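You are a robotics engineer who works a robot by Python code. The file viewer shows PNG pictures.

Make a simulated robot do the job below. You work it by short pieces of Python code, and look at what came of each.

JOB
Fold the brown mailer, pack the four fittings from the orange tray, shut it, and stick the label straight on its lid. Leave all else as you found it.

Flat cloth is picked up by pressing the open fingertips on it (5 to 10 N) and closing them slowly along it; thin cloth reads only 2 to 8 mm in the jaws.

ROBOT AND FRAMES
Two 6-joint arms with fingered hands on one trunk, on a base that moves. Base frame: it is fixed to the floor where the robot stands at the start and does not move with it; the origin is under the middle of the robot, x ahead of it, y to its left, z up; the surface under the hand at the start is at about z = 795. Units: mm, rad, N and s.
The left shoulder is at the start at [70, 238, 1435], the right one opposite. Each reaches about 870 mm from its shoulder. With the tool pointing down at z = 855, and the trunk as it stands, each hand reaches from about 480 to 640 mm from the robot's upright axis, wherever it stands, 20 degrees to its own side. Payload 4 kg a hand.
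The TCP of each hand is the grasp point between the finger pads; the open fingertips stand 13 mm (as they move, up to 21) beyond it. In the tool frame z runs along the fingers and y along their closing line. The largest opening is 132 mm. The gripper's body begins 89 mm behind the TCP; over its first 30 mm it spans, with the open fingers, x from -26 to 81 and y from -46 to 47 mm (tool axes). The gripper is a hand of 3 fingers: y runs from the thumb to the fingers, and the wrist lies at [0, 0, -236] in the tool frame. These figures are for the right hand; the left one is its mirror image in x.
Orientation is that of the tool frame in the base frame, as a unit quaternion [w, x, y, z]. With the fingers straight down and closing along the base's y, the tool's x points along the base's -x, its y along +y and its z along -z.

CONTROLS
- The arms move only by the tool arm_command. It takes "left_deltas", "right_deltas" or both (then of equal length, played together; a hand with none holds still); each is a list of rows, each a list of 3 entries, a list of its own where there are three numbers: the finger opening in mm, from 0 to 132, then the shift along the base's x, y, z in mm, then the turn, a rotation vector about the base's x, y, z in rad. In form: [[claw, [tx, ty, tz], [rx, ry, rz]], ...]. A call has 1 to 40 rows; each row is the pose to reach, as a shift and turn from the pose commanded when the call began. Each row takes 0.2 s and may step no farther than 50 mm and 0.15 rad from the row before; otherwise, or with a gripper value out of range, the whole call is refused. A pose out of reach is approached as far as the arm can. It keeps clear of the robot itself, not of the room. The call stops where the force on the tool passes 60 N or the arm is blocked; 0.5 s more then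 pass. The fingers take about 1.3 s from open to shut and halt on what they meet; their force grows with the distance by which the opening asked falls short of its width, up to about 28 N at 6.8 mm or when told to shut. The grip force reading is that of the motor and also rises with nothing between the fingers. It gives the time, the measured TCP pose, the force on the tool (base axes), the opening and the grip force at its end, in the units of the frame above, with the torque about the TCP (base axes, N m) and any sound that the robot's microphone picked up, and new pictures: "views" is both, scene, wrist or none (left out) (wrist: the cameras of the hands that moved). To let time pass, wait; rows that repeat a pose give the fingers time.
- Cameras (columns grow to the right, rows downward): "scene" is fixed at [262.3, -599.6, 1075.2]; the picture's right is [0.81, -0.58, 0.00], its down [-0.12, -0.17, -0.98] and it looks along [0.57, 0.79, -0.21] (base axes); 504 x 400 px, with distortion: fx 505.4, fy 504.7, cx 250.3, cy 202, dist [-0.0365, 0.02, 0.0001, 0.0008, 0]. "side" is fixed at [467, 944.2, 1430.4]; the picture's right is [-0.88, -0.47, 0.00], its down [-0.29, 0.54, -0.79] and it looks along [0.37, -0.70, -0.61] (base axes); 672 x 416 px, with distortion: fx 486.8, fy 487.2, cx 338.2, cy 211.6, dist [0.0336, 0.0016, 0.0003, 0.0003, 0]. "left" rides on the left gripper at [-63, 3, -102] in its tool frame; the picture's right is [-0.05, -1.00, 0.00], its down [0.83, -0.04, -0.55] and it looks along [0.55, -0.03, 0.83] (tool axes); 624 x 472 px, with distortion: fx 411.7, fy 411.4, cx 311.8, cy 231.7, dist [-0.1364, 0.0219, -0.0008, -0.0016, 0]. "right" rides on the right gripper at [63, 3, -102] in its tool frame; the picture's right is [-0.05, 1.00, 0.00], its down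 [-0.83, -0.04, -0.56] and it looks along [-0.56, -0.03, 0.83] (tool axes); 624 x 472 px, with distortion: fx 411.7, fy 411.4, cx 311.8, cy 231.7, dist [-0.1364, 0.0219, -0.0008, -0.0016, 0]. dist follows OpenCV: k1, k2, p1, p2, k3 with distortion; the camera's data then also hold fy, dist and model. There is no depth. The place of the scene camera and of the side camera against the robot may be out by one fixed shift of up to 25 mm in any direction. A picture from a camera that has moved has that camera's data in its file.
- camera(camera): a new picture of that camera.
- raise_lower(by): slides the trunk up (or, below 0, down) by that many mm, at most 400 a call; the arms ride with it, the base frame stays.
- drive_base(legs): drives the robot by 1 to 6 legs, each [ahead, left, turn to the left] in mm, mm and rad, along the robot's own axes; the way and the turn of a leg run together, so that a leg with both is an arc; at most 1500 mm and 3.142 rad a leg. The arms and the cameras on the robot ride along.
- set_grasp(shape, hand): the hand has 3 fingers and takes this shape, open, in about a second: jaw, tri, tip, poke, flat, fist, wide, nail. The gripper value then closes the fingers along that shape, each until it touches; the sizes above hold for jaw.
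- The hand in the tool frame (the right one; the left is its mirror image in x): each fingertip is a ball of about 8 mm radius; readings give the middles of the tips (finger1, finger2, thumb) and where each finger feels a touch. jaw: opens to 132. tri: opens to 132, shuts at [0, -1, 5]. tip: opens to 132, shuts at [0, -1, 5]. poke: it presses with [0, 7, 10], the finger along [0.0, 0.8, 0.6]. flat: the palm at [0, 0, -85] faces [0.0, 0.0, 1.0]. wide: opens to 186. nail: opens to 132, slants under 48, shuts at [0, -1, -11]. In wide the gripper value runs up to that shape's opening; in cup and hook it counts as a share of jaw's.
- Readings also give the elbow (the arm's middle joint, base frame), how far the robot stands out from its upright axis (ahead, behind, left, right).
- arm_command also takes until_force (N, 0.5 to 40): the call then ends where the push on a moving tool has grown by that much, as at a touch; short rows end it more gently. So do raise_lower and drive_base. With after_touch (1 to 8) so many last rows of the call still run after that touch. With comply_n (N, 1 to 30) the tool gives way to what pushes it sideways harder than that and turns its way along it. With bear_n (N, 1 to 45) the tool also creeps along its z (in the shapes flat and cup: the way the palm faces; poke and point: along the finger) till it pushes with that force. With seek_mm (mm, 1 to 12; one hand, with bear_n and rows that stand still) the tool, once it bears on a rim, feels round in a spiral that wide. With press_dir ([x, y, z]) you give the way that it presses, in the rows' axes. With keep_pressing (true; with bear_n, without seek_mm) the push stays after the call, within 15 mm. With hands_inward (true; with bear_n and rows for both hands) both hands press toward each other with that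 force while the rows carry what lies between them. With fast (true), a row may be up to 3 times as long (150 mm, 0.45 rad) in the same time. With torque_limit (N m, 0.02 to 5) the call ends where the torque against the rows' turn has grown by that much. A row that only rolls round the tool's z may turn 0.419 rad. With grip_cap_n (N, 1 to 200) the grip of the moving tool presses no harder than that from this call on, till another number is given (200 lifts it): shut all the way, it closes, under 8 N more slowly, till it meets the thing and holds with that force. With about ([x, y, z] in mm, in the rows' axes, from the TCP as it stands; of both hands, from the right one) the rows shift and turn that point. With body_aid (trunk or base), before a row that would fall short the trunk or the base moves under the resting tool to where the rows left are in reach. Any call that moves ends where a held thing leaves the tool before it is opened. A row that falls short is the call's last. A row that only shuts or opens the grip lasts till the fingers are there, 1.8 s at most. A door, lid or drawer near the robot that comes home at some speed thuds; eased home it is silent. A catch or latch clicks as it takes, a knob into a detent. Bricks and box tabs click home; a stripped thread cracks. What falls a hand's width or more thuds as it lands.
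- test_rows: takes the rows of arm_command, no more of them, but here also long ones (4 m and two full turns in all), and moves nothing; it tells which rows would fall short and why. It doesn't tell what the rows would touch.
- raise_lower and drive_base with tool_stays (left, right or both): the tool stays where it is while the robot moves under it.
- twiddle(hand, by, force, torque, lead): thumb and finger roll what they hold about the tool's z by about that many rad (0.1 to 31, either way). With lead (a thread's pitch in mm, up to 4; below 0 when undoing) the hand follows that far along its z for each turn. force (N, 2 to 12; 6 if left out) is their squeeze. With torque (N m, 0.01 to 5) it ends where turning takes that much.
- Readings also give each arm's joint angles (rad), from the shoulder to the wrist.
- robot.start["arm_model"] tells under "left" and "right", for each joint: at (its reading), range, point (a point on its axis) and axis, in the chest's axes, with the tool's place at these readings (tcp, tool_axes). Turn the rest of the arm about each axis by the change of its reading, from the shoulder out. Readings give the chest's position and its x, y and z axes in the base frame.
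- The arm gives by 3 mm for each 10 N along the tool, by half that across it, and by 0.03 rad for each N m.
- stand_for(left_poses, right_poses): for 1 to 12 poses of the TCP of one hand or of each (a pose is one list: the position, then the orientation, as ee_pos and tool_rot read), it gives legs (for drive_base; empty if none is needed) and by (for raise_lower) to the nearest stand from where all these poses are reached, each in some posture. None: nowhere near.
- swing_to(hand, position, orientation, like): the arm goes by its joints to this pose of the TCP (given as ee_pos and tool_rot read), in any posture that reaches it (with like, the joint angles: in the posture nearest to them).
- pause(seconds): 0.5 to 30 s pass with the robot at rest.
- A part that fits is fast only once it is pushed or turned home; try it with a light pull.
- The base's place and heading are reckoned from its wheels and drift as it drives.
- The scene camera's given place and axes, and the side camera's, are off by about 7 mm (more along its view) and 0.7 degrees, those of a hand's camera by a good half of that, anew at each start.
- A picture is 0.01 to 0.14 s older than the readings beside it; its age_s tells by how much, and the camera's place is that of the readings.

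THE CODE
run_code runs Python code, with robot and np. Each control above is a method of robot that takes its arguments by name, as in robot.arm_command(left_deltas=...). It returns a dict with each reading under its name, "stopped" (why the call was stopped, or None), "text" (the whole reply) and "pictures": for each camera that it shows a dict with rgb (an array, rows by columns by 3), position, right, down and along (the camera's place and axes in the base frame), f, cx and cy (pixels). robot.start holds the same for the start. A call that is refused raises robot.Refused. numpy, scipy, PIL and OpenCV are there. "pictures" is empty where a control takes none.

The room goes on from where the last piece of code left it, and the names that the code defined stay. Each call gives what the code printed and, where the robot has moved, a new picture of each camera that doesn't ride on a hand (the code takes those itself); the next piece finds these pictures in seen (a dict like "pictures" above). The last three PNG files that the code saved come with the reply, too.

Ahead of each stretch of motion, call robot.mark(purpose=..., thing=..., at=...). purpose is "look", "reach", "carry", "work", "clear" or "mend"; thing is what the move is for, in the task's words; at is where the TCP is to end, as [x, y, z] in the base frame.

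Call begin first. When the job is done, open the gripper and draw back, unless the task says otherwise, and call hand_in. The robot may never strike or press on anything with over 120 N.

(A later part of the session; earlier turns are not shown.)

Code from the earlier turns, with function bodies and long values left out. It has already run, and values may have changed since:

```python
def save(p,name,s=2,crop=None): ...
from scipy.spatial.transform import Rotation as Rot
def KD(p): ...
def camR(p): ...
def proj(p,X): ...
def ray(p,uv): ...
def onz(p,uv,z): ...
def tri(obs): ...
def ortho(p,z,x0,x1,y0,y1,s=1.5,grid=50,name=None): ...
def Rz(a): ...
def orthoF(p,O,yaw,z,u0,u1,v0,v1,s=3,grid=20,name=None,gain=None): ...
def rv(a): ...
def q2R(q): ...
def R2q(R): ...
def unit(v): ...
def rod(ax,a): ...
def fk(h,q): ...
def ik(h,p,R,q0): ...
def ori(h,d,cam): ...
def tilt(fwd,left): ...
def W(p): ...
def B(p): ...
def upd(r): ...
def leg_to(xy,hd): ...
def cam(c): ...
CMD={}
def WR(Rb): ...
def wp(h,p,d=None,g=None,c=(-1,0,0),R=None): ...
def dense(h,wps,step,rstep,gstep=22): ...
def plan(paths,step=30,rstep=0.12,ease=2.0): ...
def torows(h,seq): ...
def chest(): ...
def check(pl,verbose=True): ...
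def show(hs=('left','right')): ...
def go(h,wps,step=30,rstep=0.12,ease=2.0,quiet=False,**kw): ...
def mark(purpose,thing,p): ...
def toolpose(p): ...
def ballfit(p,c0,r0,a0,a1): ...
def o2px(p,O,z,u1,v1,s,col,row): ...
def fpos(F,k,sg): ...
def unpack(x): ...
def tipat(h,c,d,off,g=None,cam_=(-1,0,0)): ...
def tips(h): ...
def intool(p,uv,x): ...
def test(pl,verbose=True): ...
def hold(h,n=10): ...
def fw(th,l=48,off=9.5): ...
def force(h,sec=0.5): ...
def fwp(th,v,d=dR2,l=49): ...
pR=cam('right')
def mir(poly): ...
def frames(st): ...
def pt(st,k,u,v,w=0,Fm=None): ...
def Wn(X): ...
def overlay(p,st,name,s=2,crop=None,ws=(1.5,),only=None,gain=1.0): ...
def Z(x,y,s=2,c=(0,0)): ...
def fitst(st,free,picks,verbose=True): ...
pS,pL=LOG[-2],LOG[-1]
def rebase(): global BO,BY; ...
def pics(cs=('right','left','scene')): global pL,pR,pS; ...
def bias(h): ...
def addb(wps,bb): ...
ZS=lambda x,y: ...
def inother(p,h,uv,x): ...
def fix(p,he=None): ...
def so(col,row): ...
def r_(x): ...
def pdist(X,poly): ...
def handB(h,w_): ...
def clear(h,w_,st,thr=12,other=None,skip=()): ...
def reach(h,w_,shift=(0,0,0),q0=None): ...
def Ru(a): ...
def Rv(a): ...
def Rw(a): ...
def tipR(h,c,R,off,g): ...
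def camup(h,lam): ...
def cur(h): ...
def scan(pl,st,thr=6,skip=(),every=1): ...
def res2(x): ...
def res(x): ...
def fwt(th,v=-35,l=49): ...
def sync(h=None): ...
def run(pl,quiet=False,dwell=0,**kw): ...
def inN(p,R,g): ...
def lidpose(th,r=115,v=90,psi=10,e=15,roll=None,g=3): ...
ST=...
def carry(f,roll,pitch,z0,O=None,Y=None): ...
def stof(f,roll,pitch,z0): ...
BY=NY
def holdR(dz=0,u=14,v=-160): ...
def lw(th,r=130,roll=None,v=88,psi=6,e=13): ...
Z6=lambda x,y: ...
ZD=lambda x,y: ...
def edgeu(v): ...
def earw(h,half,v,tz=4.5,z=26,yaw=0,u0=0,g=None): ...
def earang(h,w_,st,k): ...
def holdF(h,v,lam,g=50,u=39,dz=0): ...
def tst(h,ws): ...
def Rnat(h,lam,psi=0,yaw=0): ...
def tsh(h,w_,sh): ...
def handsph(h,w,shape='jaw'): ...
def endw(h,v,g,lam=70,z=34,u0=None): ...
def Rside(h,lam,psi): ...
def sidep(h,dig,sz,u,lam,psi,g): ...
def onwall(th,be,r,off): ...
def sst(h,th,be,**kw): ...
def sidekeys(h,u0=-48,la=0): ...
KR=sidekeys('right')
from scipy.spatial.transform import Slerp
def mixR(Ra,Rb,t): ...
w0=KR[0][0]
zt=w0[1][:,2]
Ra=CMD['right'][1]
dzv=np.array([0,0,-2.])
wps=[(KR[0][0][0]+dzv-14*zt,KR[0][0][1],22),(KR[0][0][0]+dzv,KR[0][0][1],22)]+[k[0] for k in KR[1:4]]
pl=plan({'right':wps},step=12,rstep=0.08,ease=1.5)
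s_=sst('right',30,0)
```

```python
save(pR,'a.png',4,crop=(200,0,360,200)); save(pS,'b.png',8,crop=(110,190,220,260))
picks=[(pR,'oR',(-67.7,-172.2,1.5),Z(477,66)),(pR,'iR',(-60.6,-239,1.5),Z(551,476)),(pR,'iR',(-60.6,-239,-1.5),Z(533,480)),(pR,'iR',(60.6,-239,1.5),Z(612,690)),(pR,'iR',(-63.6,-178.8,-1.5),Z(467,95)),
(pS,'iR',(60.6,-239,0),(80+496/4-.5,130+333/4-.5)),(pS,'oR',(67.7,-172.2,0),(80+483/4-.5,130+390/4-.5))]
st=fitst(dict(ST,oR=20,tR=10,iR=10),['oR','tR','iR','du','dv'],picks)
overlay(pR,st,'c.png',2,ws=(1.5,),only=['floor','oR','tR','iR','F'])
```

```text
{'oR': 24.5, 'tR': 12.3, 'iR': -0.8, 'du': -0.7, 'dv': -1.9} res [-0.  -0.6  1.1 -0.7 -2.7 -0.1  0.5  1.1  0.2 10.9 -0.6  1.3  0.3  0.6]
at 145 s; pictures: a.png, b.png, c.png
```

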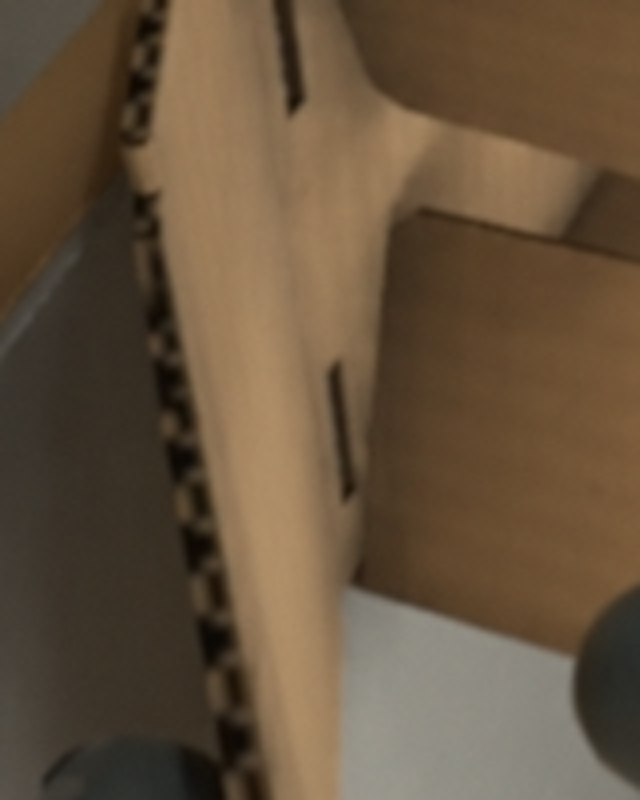

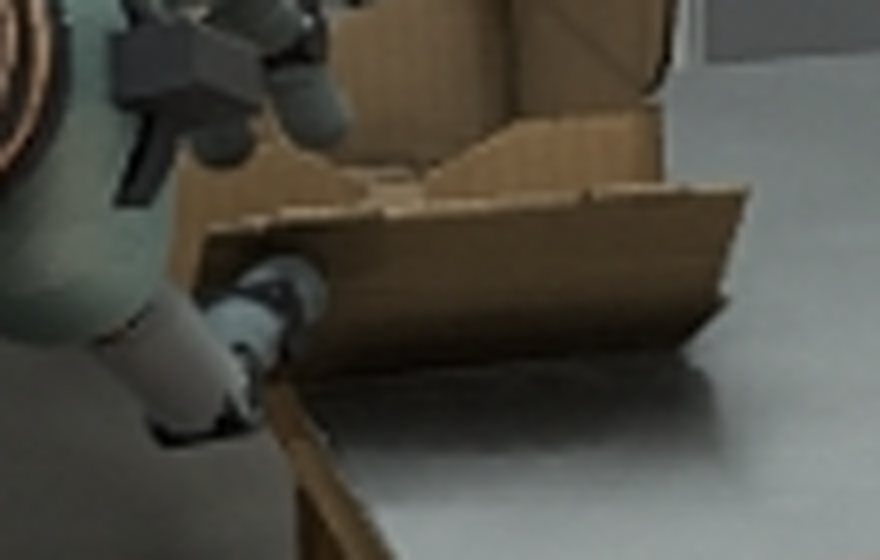

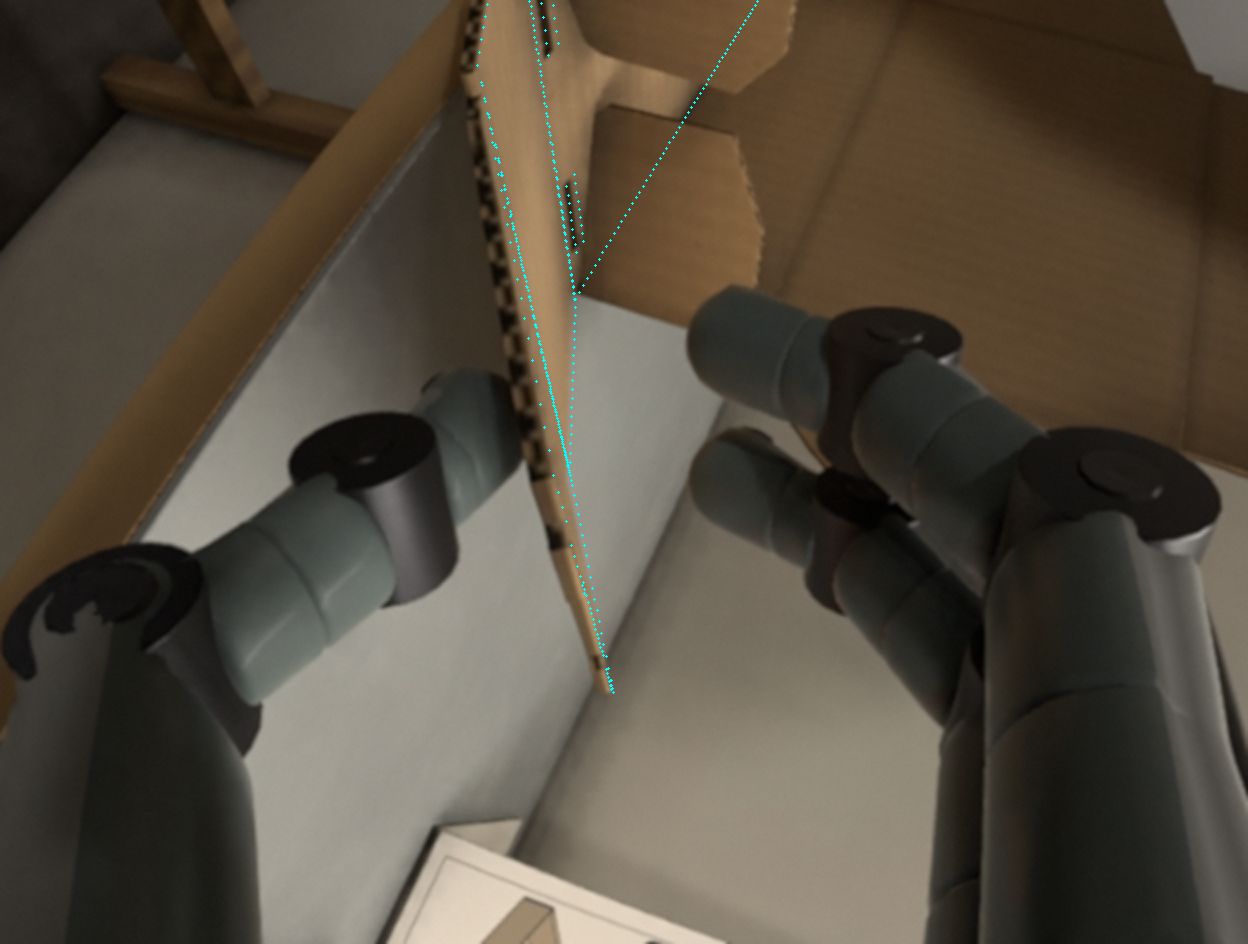

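```python
def kp(h,d,th,be,r,u,lam,psi,g): return sidep(h,d,onwall(th,be,r,10.5 if d=='t' else 9.5),u,lam,psi,g)
K2=[(42,18,48,-36,57,25),(58,24,47,-26,49,21),(74,29,46,-17,42,17),(90,34,45,-9,36,14)]
wps=[kp('right','t',th,be,r,u,lam,psi,22) for th,be,r,u,lam,psi in K2]
for w_,k in zip(wps,K2): print(k[:2],B(w_[0]).round(),clear('right',w_,sst('right',k[0],k[1]),8))
pl=plan({'right':wps},step=12,rstep=0.08,ease=1.5); check(pl)
mark('work','right side wall of the brown mailer',B(wps[-1][0]))
r=run(pl); show(['left'])
pics(); s_=sst('right',90,34); overlay(pR,s_,'a.png',2,ws=(1.5,),only=['floor','oR','tR','iR','F']); overlay(pS,s_,'b.png',4,crop=(80,130,280,310),only=['floor','oR','tR','iR','F'])
```

```text
(42, 18) [ -36. -178.   99.] {'iR': (-1, 'th_0tip')}
(58, 24) [ -26. -146.  118.] {'iR': (-1, 'th_0tip')}
(74, 29) [ -17. -111.  126.] {'iR': (-1, 'th_0tip')}
(90, 34) [ -9. -76. 123.] {'iR': (-1, 'th_0tip')}
right rows 15 min margin 0.14 at 14, err 0.0, max dq 0.11 q [ 0.03 -0.02  0.    2.13  0.64 -1.87 -1.31]
stopped: None {'left_still pressing with': 8, 'left_touch': [[-13.2, 68.9, -15.6], [11.1, 67.3, 0.5], [-1.2, -68.6, -8.5]], 'right_touch': [None, None, [3.5, -22.7, 10.6]]}
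t 148.2
right B [ -8.  -82.3 125.7] cmd [ -8.6 -75.6 122.7] z [ 0.24  0.55 -0.8 ] F [ -2.6 -19.    2.4] w 24.7 gf 0.1
left B [  3.1 102.7  29.1] cmd [ 3.  98.3 27.2] z [ 0.02 -0.94 -0.34] F [ 0.6 14.5  7. ] w 123.7 gf 9.3
at 148 s; pictures: scene, side, a.png, b.png
```

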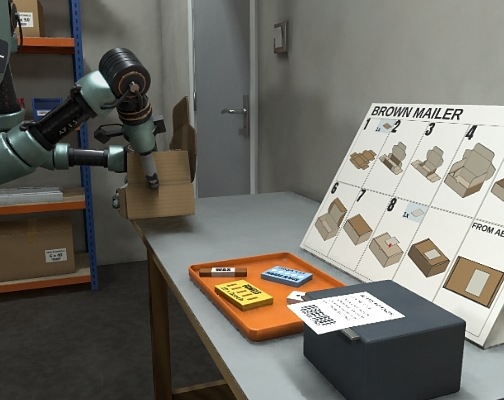

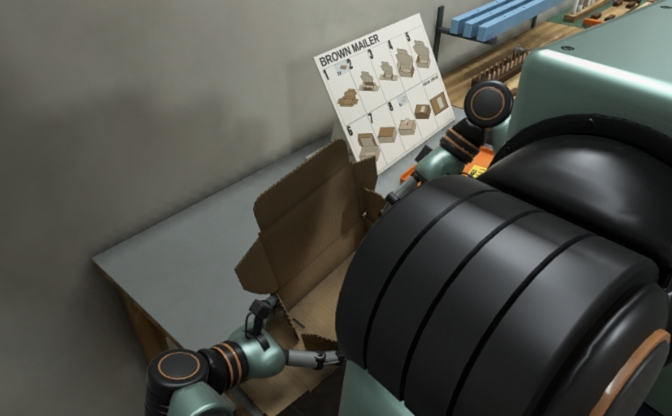

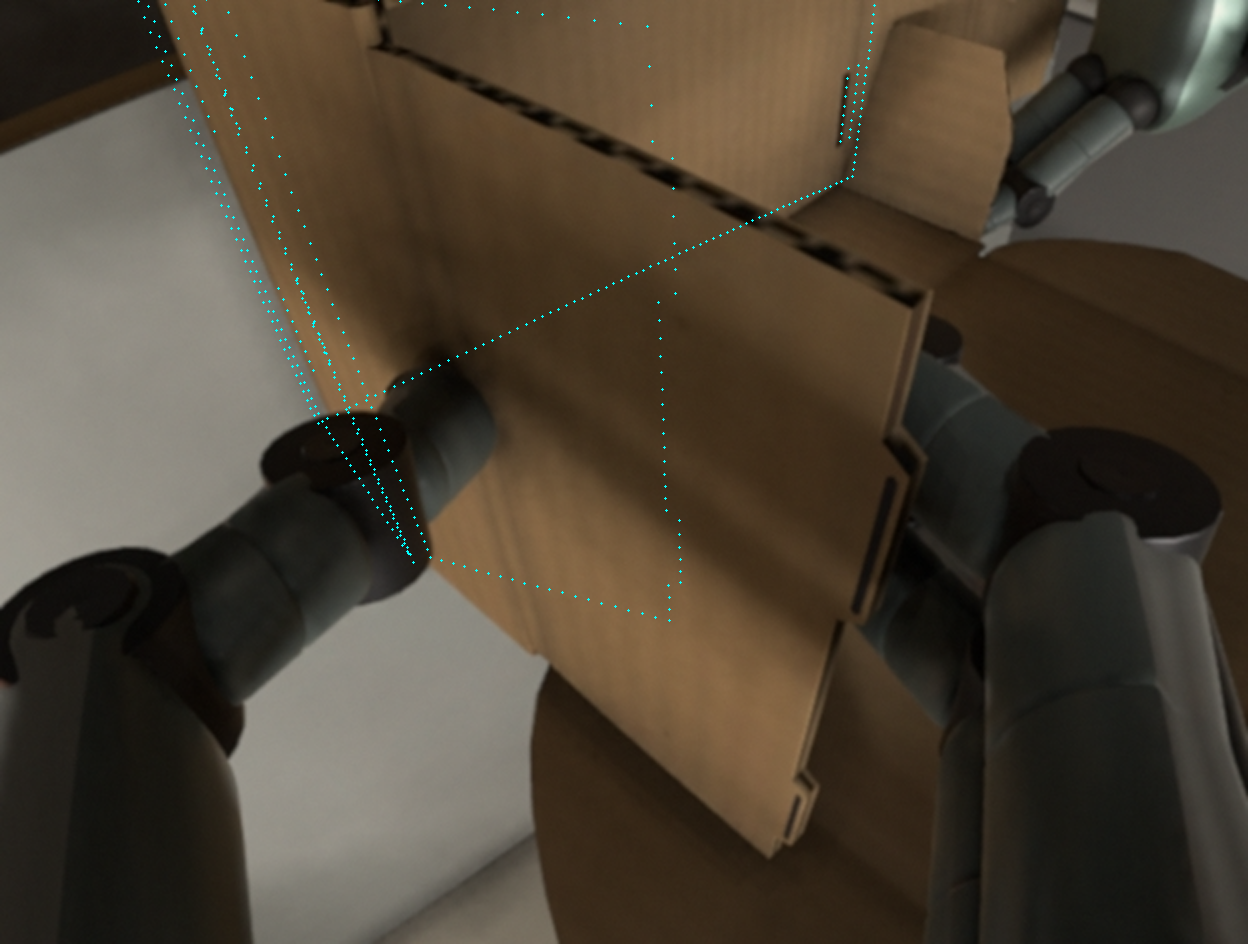

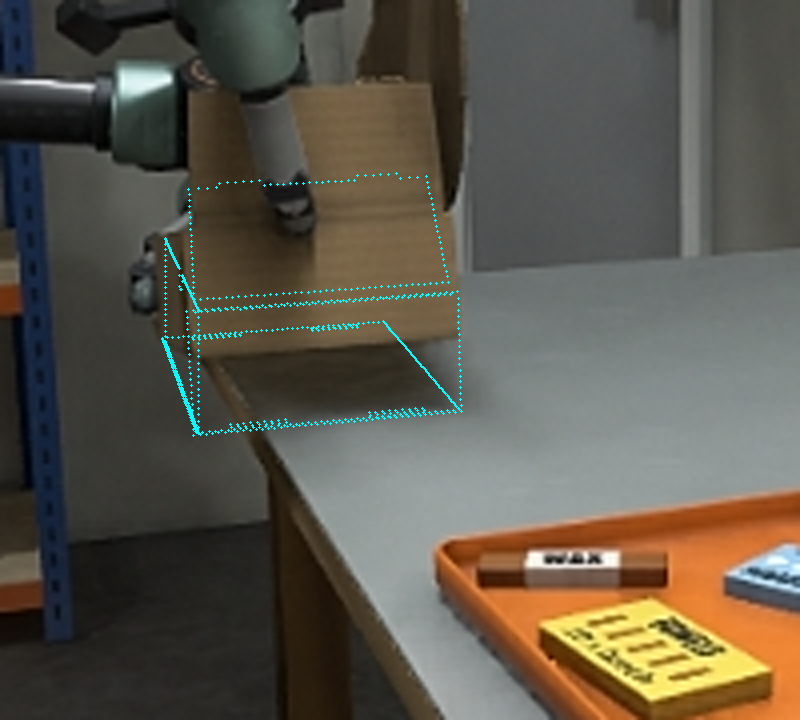

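```python
save(pR,'a.png',2); save(pL,'b.png',2); pD=cam('side'); save(pD,'c.png',4,crop=(200,120,440,416))
print(tips('right'),tips('left'))
```

```text
[[ -18.9  -63.1  129.8]
 [   4.7  -64.1  135.7]
 [  -7.2 -100.1  107.1]] [[ 79.4  97.3  39.7]
 [ 76.9 104.7  16.2]
 [-73.4 100.2  28.5]]
at 148 s; pictures: a.png, b.png, c.png
```

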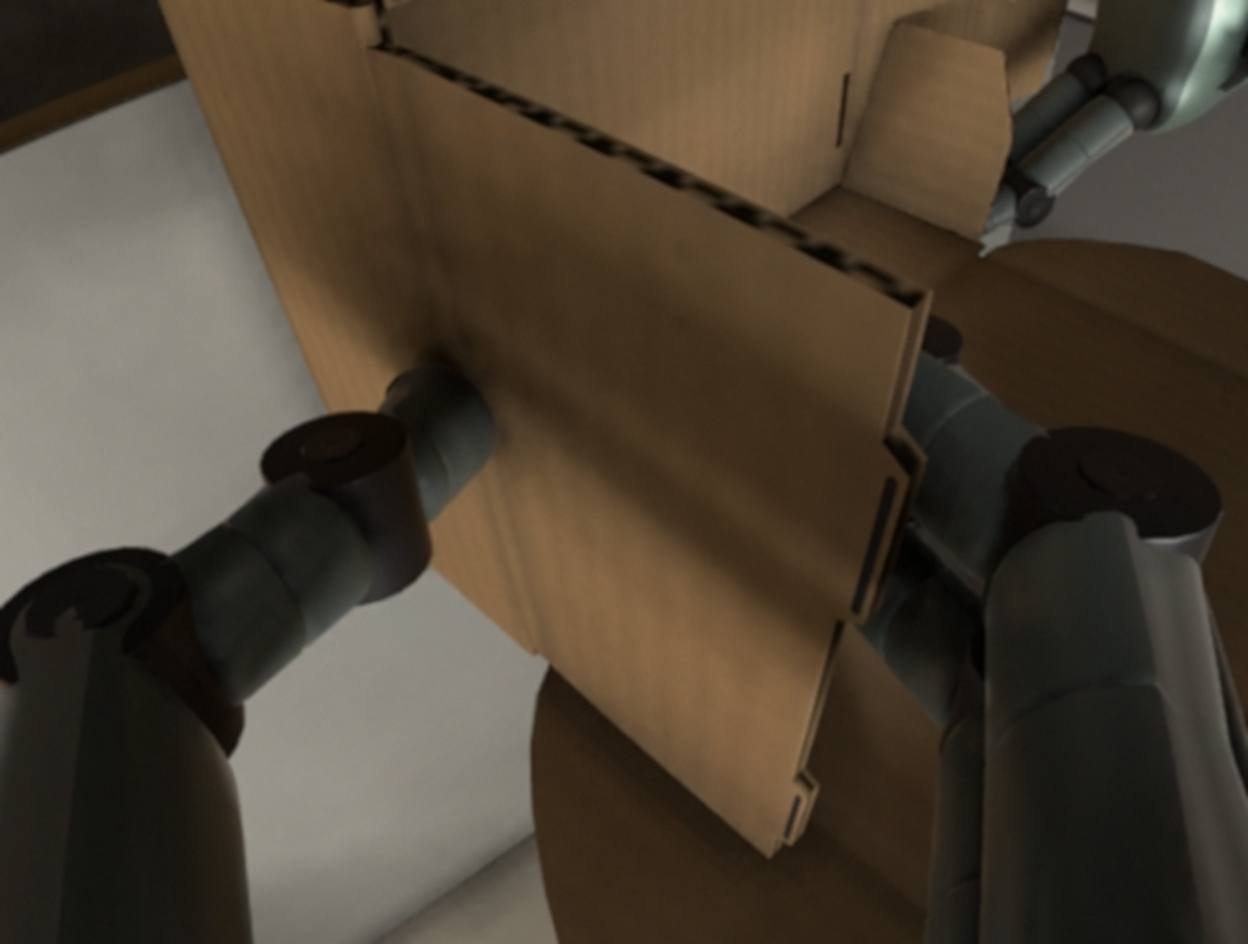

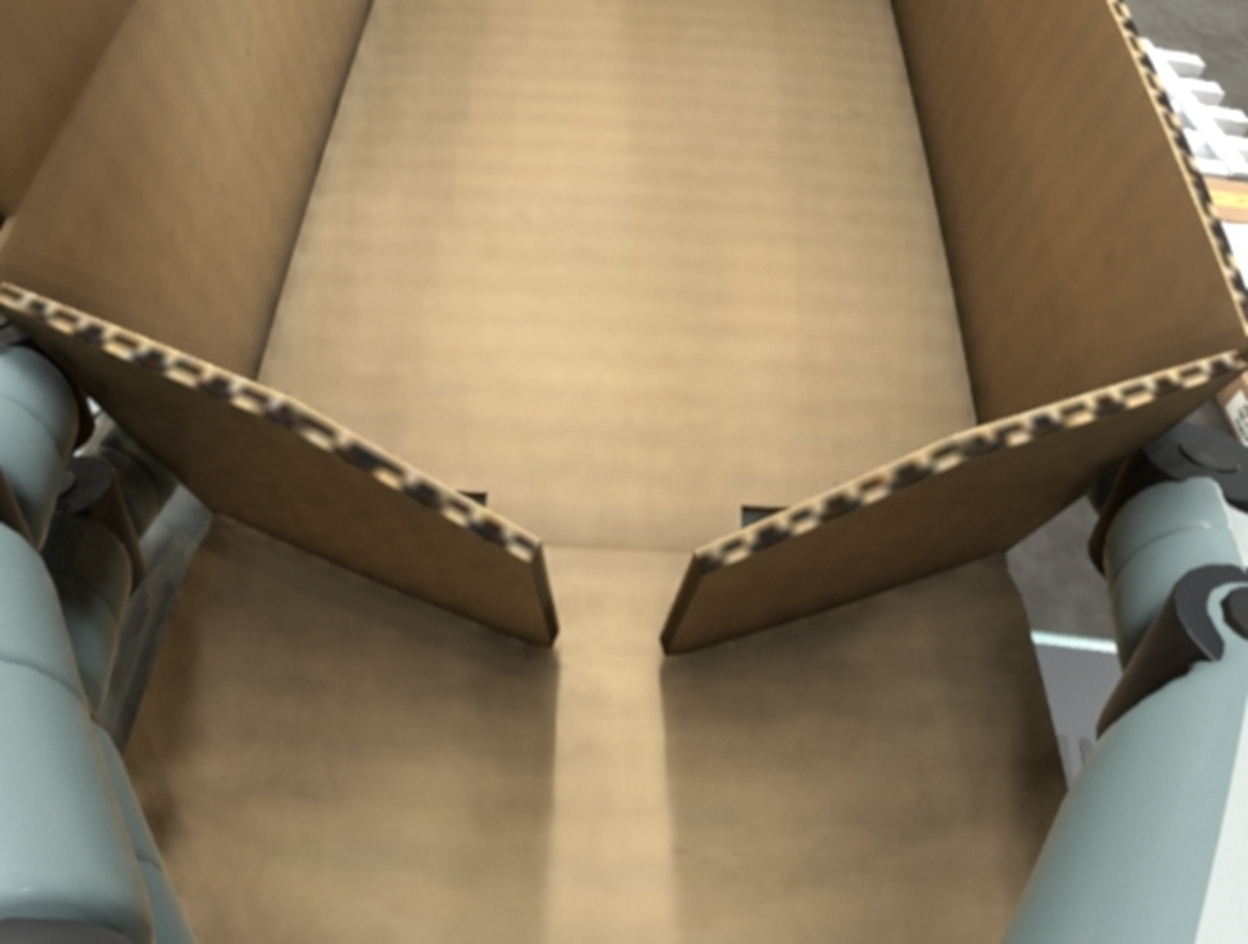

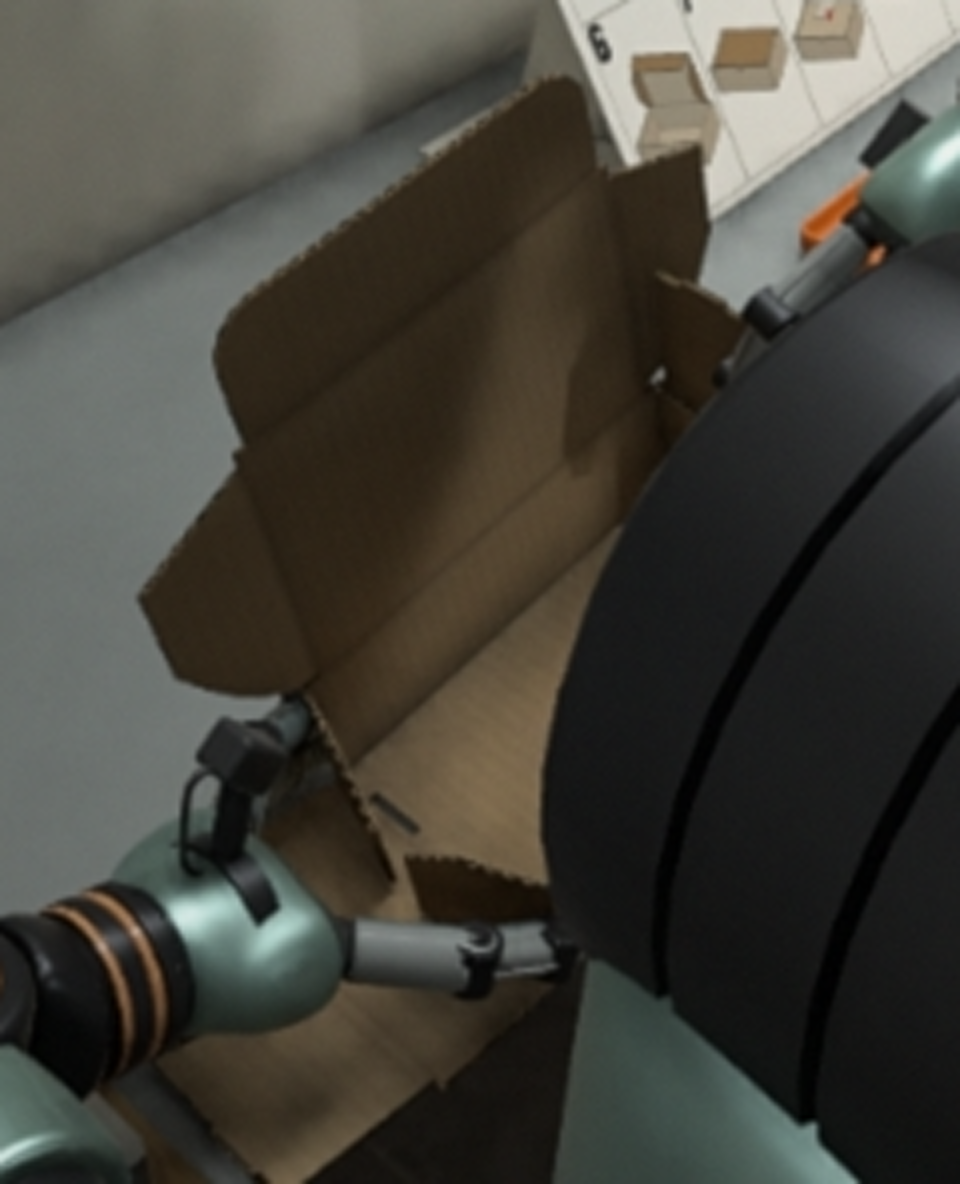

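```python
def ZS(x,y,s,c): return (c[0]+(x+.5)/s-.5,c[1]+(y+.5)/s-.5)
picks=[(pR,'iR',(-60.6,-239,-1.5),Z(910,306)),(pR,'iR',(-60.6,-239,1.5),Z(933,291)),(pR,'iR',(60.6,-239,-1.5),Z(772,858)),(pR,'iR',(-63.6,-178.8,-1.5),Z(371,47)),(pR,'oR',(67.7,-172.2,-1.5),Z(535,655)),
(pR,'oR',((-60,-109,-1.5),(60,-109,-1.5)),Z(190,85)),(pR,'oR',((-60,-109,-1.5),(60,-109,-1.5)),Z(325,408)),(pR,'floor',(21.3,104.3,1.5),Z(850,73)),(pR,'floor',(49,104.3,1.5),Z(842,146)),(pR,'eBL',(111.4,167.3,1.5),Z(1003,52)),(pR,'eBL',(127,105.5,1.5),Z(981,240)),
(pL,'floor',(-21.3,99.3,1.5),Z(742,505)),(pL,'floor',(21.3,99.3,1.5),Z(487,492)),(pL,'eBL',(111.4,167.3,1.5),Z(543,541)),(pL,'eBL',(73,167.3,-1.5),Z(552,646)),(pL,'eFL',(-111.4,167.3,1.5),Z(694,553)),(pL,'eFL',(-73,167.3,-1.5),Z(668,654)),(pL,'eBL',(69,105.5,-1.5),Z(214,515)),(pL,'eFL',(-69,105.5,-1.5),Z(1005,551)),
(pD,'wL',(232.8,150.8,0),ZS(140,597,4,(200,120))),(pD,'lid',(258,97.5,0),ZS(235,455,4,(200,120))),(pD,'wR',(232.8,-150.8,0),ZS(700,145,4,(200,120))),
(pS,'oR',(67.7,-109,-1.5),ZS(458,336,4,(80,130))),(pS,'iR',(60.6,-239,0),ZS(430,84,4,(80,130)))]
st=fitst(dict(ST,oR=90,tR=0,iR=0,roll=-11,dz=20,pitch=0),['oR','tR','du','dv','dyaw','roll','pitch','dz','Bk','F','eBL','eFL'],picks)
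overlay(pR,st,'a.png',2,ws=(-1.5,),only=['floor','oR','tR','iR','wR','Bk','lid']); overlay(pD,st,'b.png',4,crop=(200,120,440,416),only=['wL','wR','lid','flap','iR','oR','Bk'])
print(clear('right',cur('right'),st,12))
```

```text
{'oR': 91.3, 'tR': -2.4, 'du': 4.8, 'dv': 1.0, 'dyaw': -0.2, 'roll': -10.9, 'pitch': -0.3, 'dz': 19.6, 'Bk': 89.1, 'F': 89.5, 'eBL': 71.5, 'eFL': 71.5} res [ 0.1  0.1 -0.3 -1.9 -0.4  0.7 15.6  8.5 -0.4  2.3 -1.2 -1.6  0.2  2.3
  0.1  2.  -2.   2.7 -2.5  3.8  1.3  0.9  2.  -0.1  0.7 -0.2  0.4  1.6
  0.  -0.6 -0.5  1.5 -0.4 -0.6  3.2  4.8 -0.8 -0.  -0.3  0.8 -0.2 -0.1
  1.9 -0.3  0.8 -0.5]
{'oR': (-2, 'th_0tip'), 'tR': (-5, 'th_0tip'), 'iR': (-5, 'th_0tip')}
at 148 s; pictures: a.png, b.png
```

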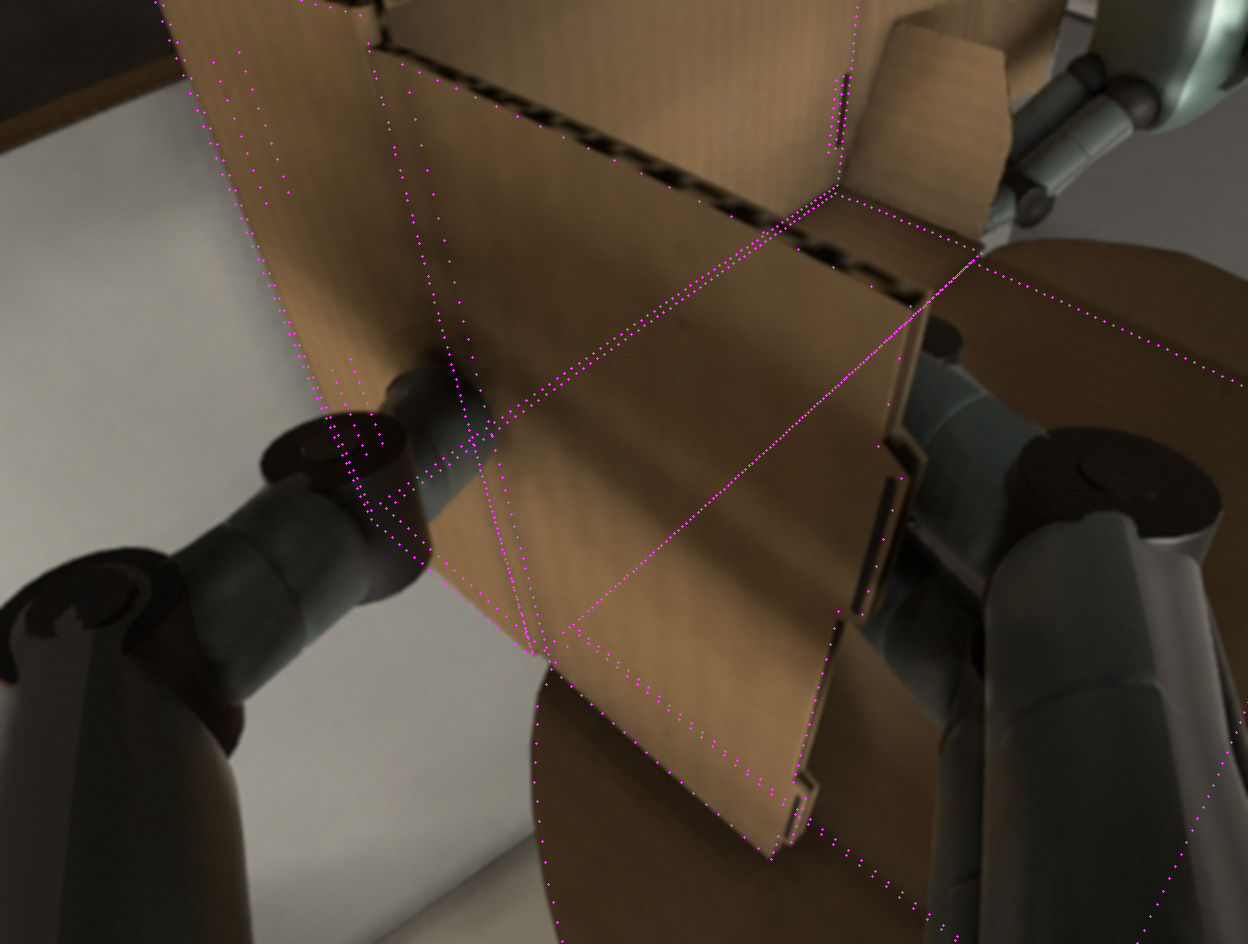

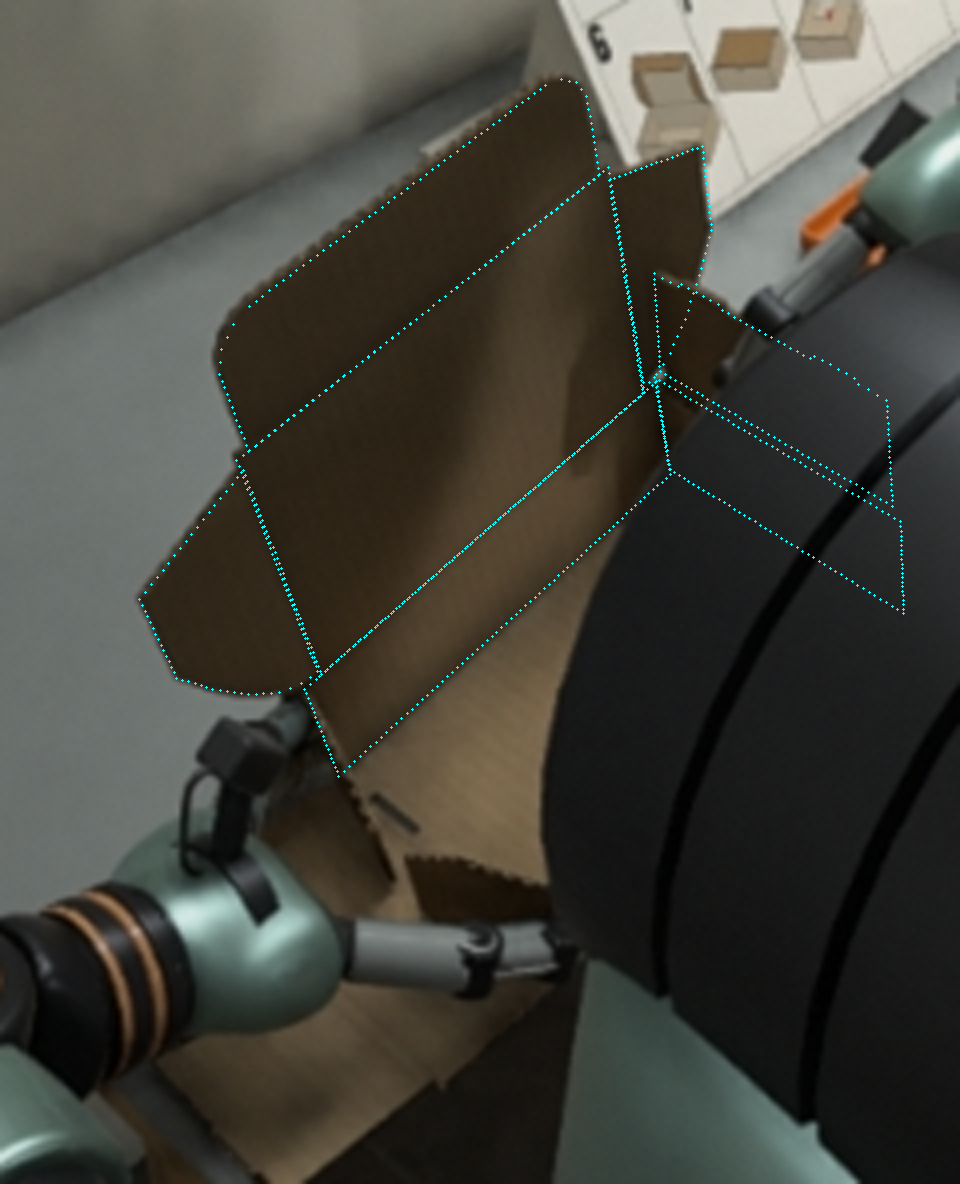

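```python
CMD['right']=list(pl['right'][-1])
ST.update(du=3.0,dv=2.0,dyaw=0.0)
wR_=[sidep('right','t',sz,u,lam,psi,22) for sz,u,lam,psi in [((106,98),-11,37,14),((124,84),-12,39,15),((148,82),-14,44,17),((170,93),-16,48,19)]]
plR=plan({'right':wR_},step=9,rstep=0.08,ease=1.5)['right']; n=len(plR)
p0,R0,_=CMD['left']
plL=[]
for i in range(n):
    t=np.clip((i-1)/3,0,1); plL.append((p0+t*(Rz(BY)@np.array([-0.5,1.0,4.5])),R0,122 if i<2 else 135.5))
pl={'right':plR,'left':plL}; check(pl)
mark('mend','right side wall of the brown mailer',B(wR_[-1][0]))
r=run(pl); print(tips('left'),tips('right'))
pics(); s_=sst('right',60,0,F=89,Bk=89); overlay(pR,s_,'a.png',2,ws=(1.5,),only=['floor','oR','tR','iR','F','wR']); overlay(pS,s_,'b.png',4,crop=(80,130,280,310),only=['floor','oR','tR','iR','F']); overlay(pL,s_,'c.png',2)
```

```text
right rows 12 min margin 0.15 at 0, err 0.0, max dq 0.08 q [-0.12  0.55  0.    2.02  1.31 -1.33 -1.28]
left rows 12 min margin 0.57 at 4, err 0.0, max dq 0.02 q [-0.05  0.18  0.    1.56  1.42 -1.44 -0.02]
stopped: None {'left_touch': [[-11.6, 68.2, -13.0], [11.6, 68.1, -4.7], [0.0, -65.5, -8.6]], 'right_touch': [None, None, [0.7, -11.6, 6.2]]}
t 151.9
right B [ -14.6 -156.8  111. ] cmd [ -14.2 -157.   110.4] z [ 0.33  0.7  -0.64] F [ 0.4 -0.2  0.7] w 22.9 gf 0.1
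left B [-0.3 99.9 31.3] cmd [ 2.5 99.3 31.7] z [ 0.   -0.94 -0.34] F [-0.1  1.2 -1. ] w 135.8 gf 8.0
[[ 76.2  93.8  41. ]
 [ 76.6 101.   18.3]
 [-74.9  96.3  29.8]] [[ -24.9 -138.4  118.6]
 [  -1.9 -142.1  125.6]
 [ -13.2 -167.6   93. ]]
at 152 s; pictures: scene, side, a.png, b.png, c.png
```

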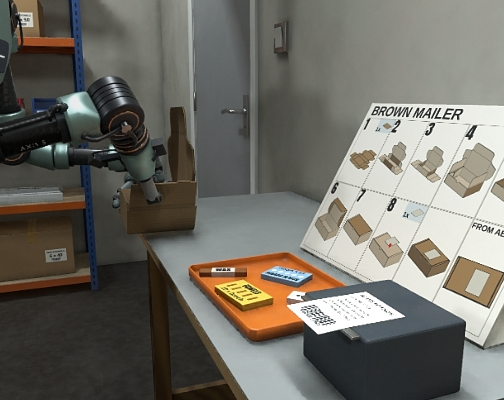

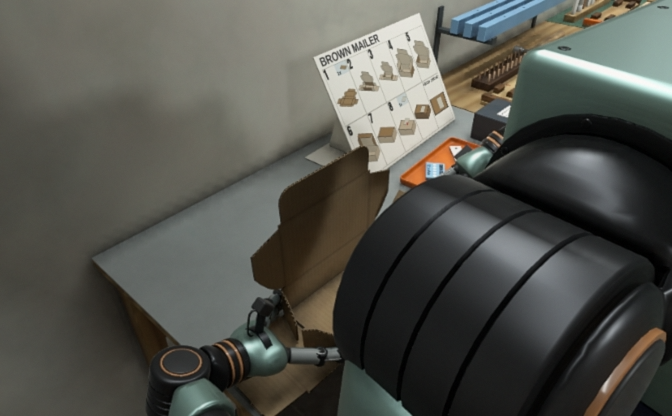

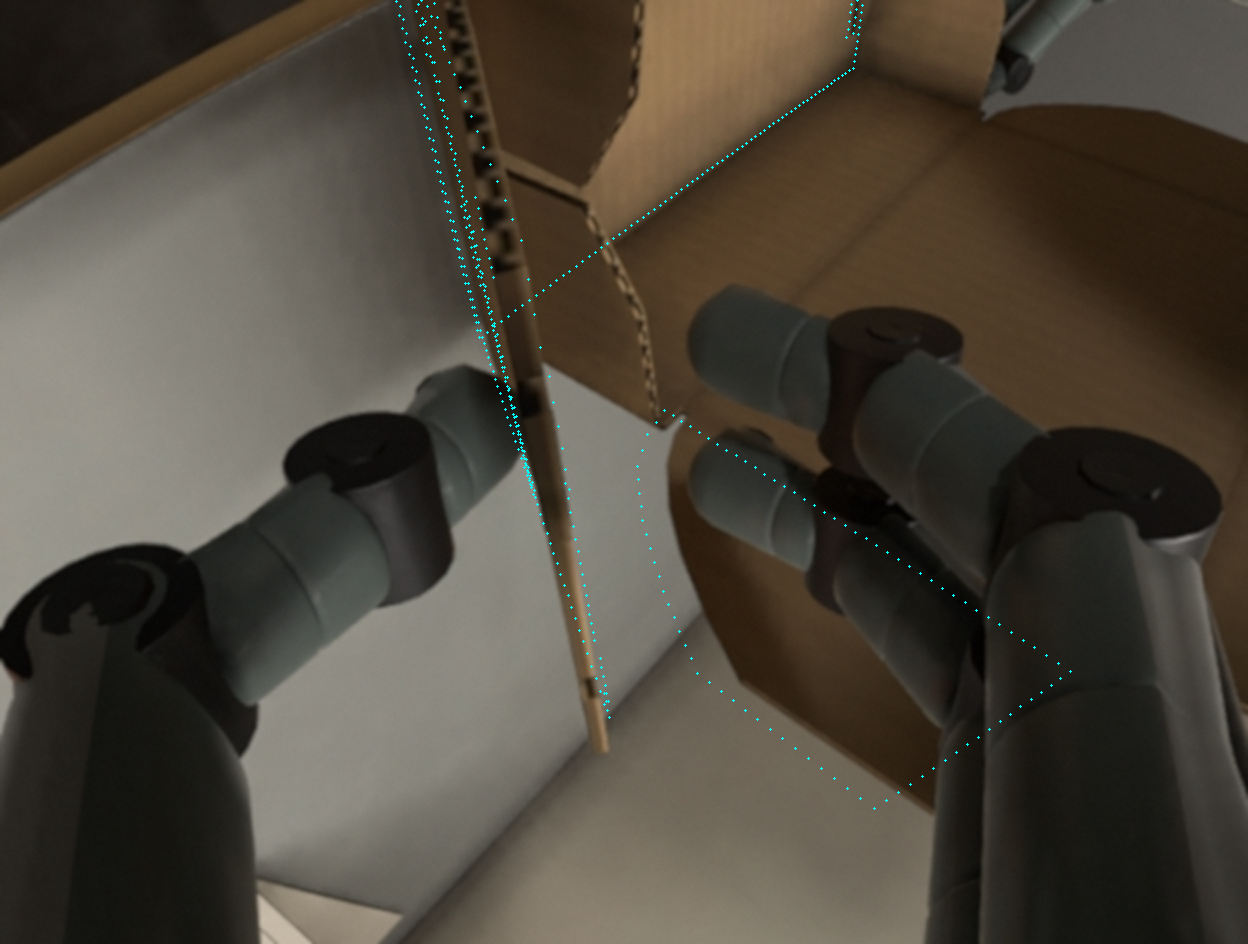

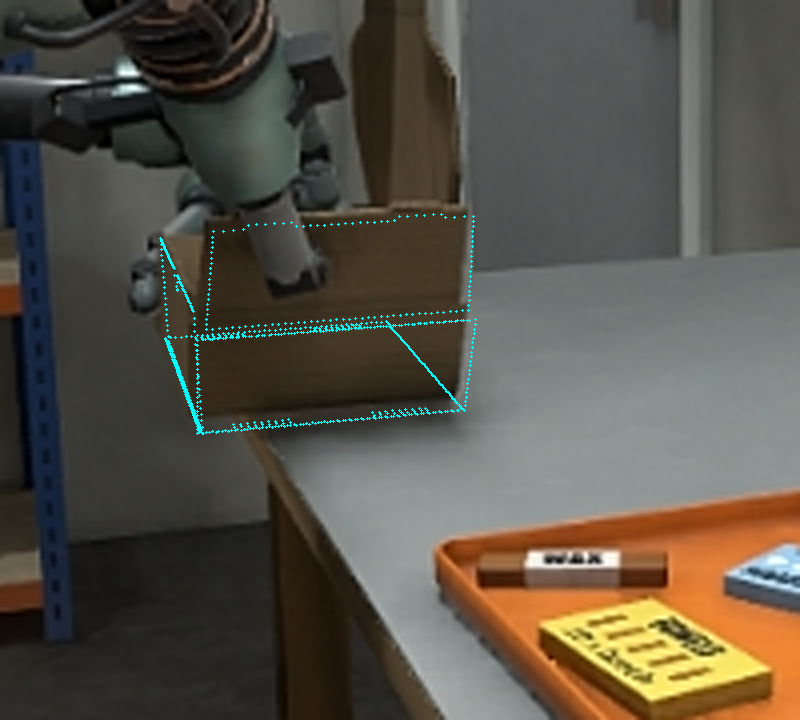

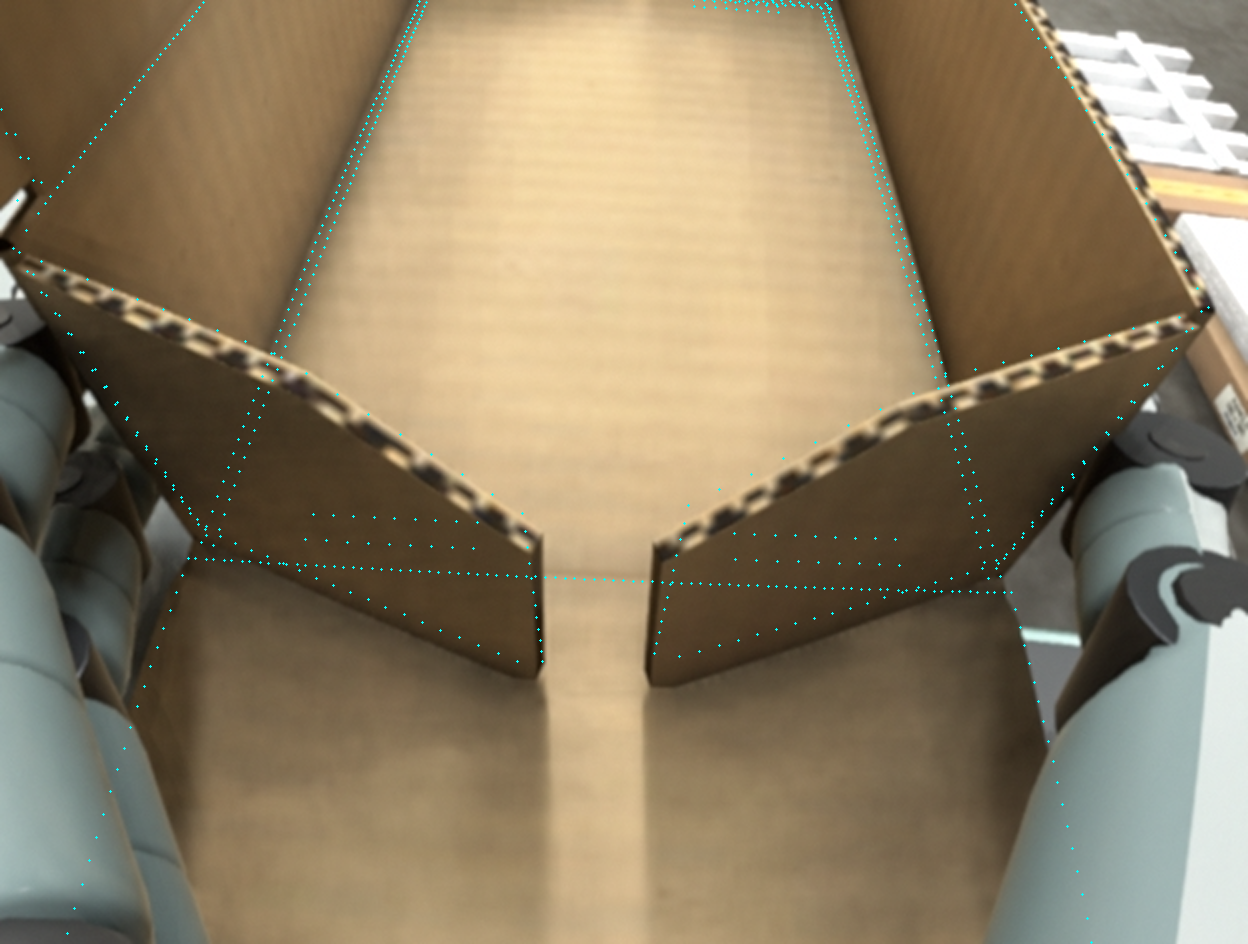

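```python
pD=cam('side')
picks=[(pR,'iR',(-60.6,-239,1.5),Z(524,266)),(pR,'iR',(-60.6,-239,-1.5),Z(497,271)),(pR,'iR',(60.6,-239,1.5),Z(609,751)),(pR,'wR',(186,-150.8,1.5),Z(740,680)),(pR,'eBR',(127,-105.5,-1.5),Z(660,428)),(pR,'eBL',(127,105.5,1.5),Z(983,108)),(pR,'floor',(66.5,105.5,1.5),Z(853,68)),
(pL,'eBL',(111.4,167.3,1.5),Z(543,538)),(pL,'eBL',(73,167.3,-1.5),Z(537,678)),(pL,'eFL',(-111.4,167.3,1.5),Z(653,543)),(pL,'eFL',(-73,167.3,-1.5),Z(652,686)),(pL,'eBL',(69,105.5,-1.5),Z(193,542)),(pL,'eFL',(-69,105.5,-1.5),Z(1003,576)),(pL,'F',(-128.8,105.5,-1.5),Z(1214,307)),(pL,'lid',(128.8,97.5,0),Z(30,192)),(pL,'floor',((-60,109,1.5),(60,109,1.5)),Z(600,577)),
(pS,'oR',(67.7,-109,-1.5),ZS(457,394,4,(80,130))),(pS,'iR',(60.6,-239,0),ZS(466,206,4,(80,130)))]
st=fitst(dict(ST,oR=58,tR=0,iR=0,roll=-2.4,dz=4,pitch=0,F=91,Bk=90),['oR','tR','du','dv','dyaw','roll','dz','Bk','F','eBL','eFL'],picks)
overlay(pS,st,'a.png',4,crop=(80,90,280,290),only=['floor','F','Bk','lid','flap','wR','iR','oR']); overlay(pD,st,'b.png',4,crop=(200,120,440,416),only=['wL','wR','lid','flap','Bk'])
```

```text
{'oR': 57.8, 'tR': -4.3, 'du': 1.9, 'dv': 2.6, 'dyaw': -0.5, 'roll': -1.7, 'dz': 5.5, 'Bk': 91.3, 'F': 93.9, 'eBL': 70.1, 'eFL': 70.8} res [ 0.9 -0.4 -3.4  0.6  1.1 -1.3  2.2 -2.7  0.2  0.9 -1.4  2.4  0.3  1.8
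 -0.8 -5.7  0.1  1.7 -0.2 -1.7  2.8  1.3 -1.7 -2.6  5.9  0.7 -0.2  0.6
  3.8  0.9 -0.7  1.1  0.9  1.2  0.6]
at 152 s; pictures: a.png, b.png
```

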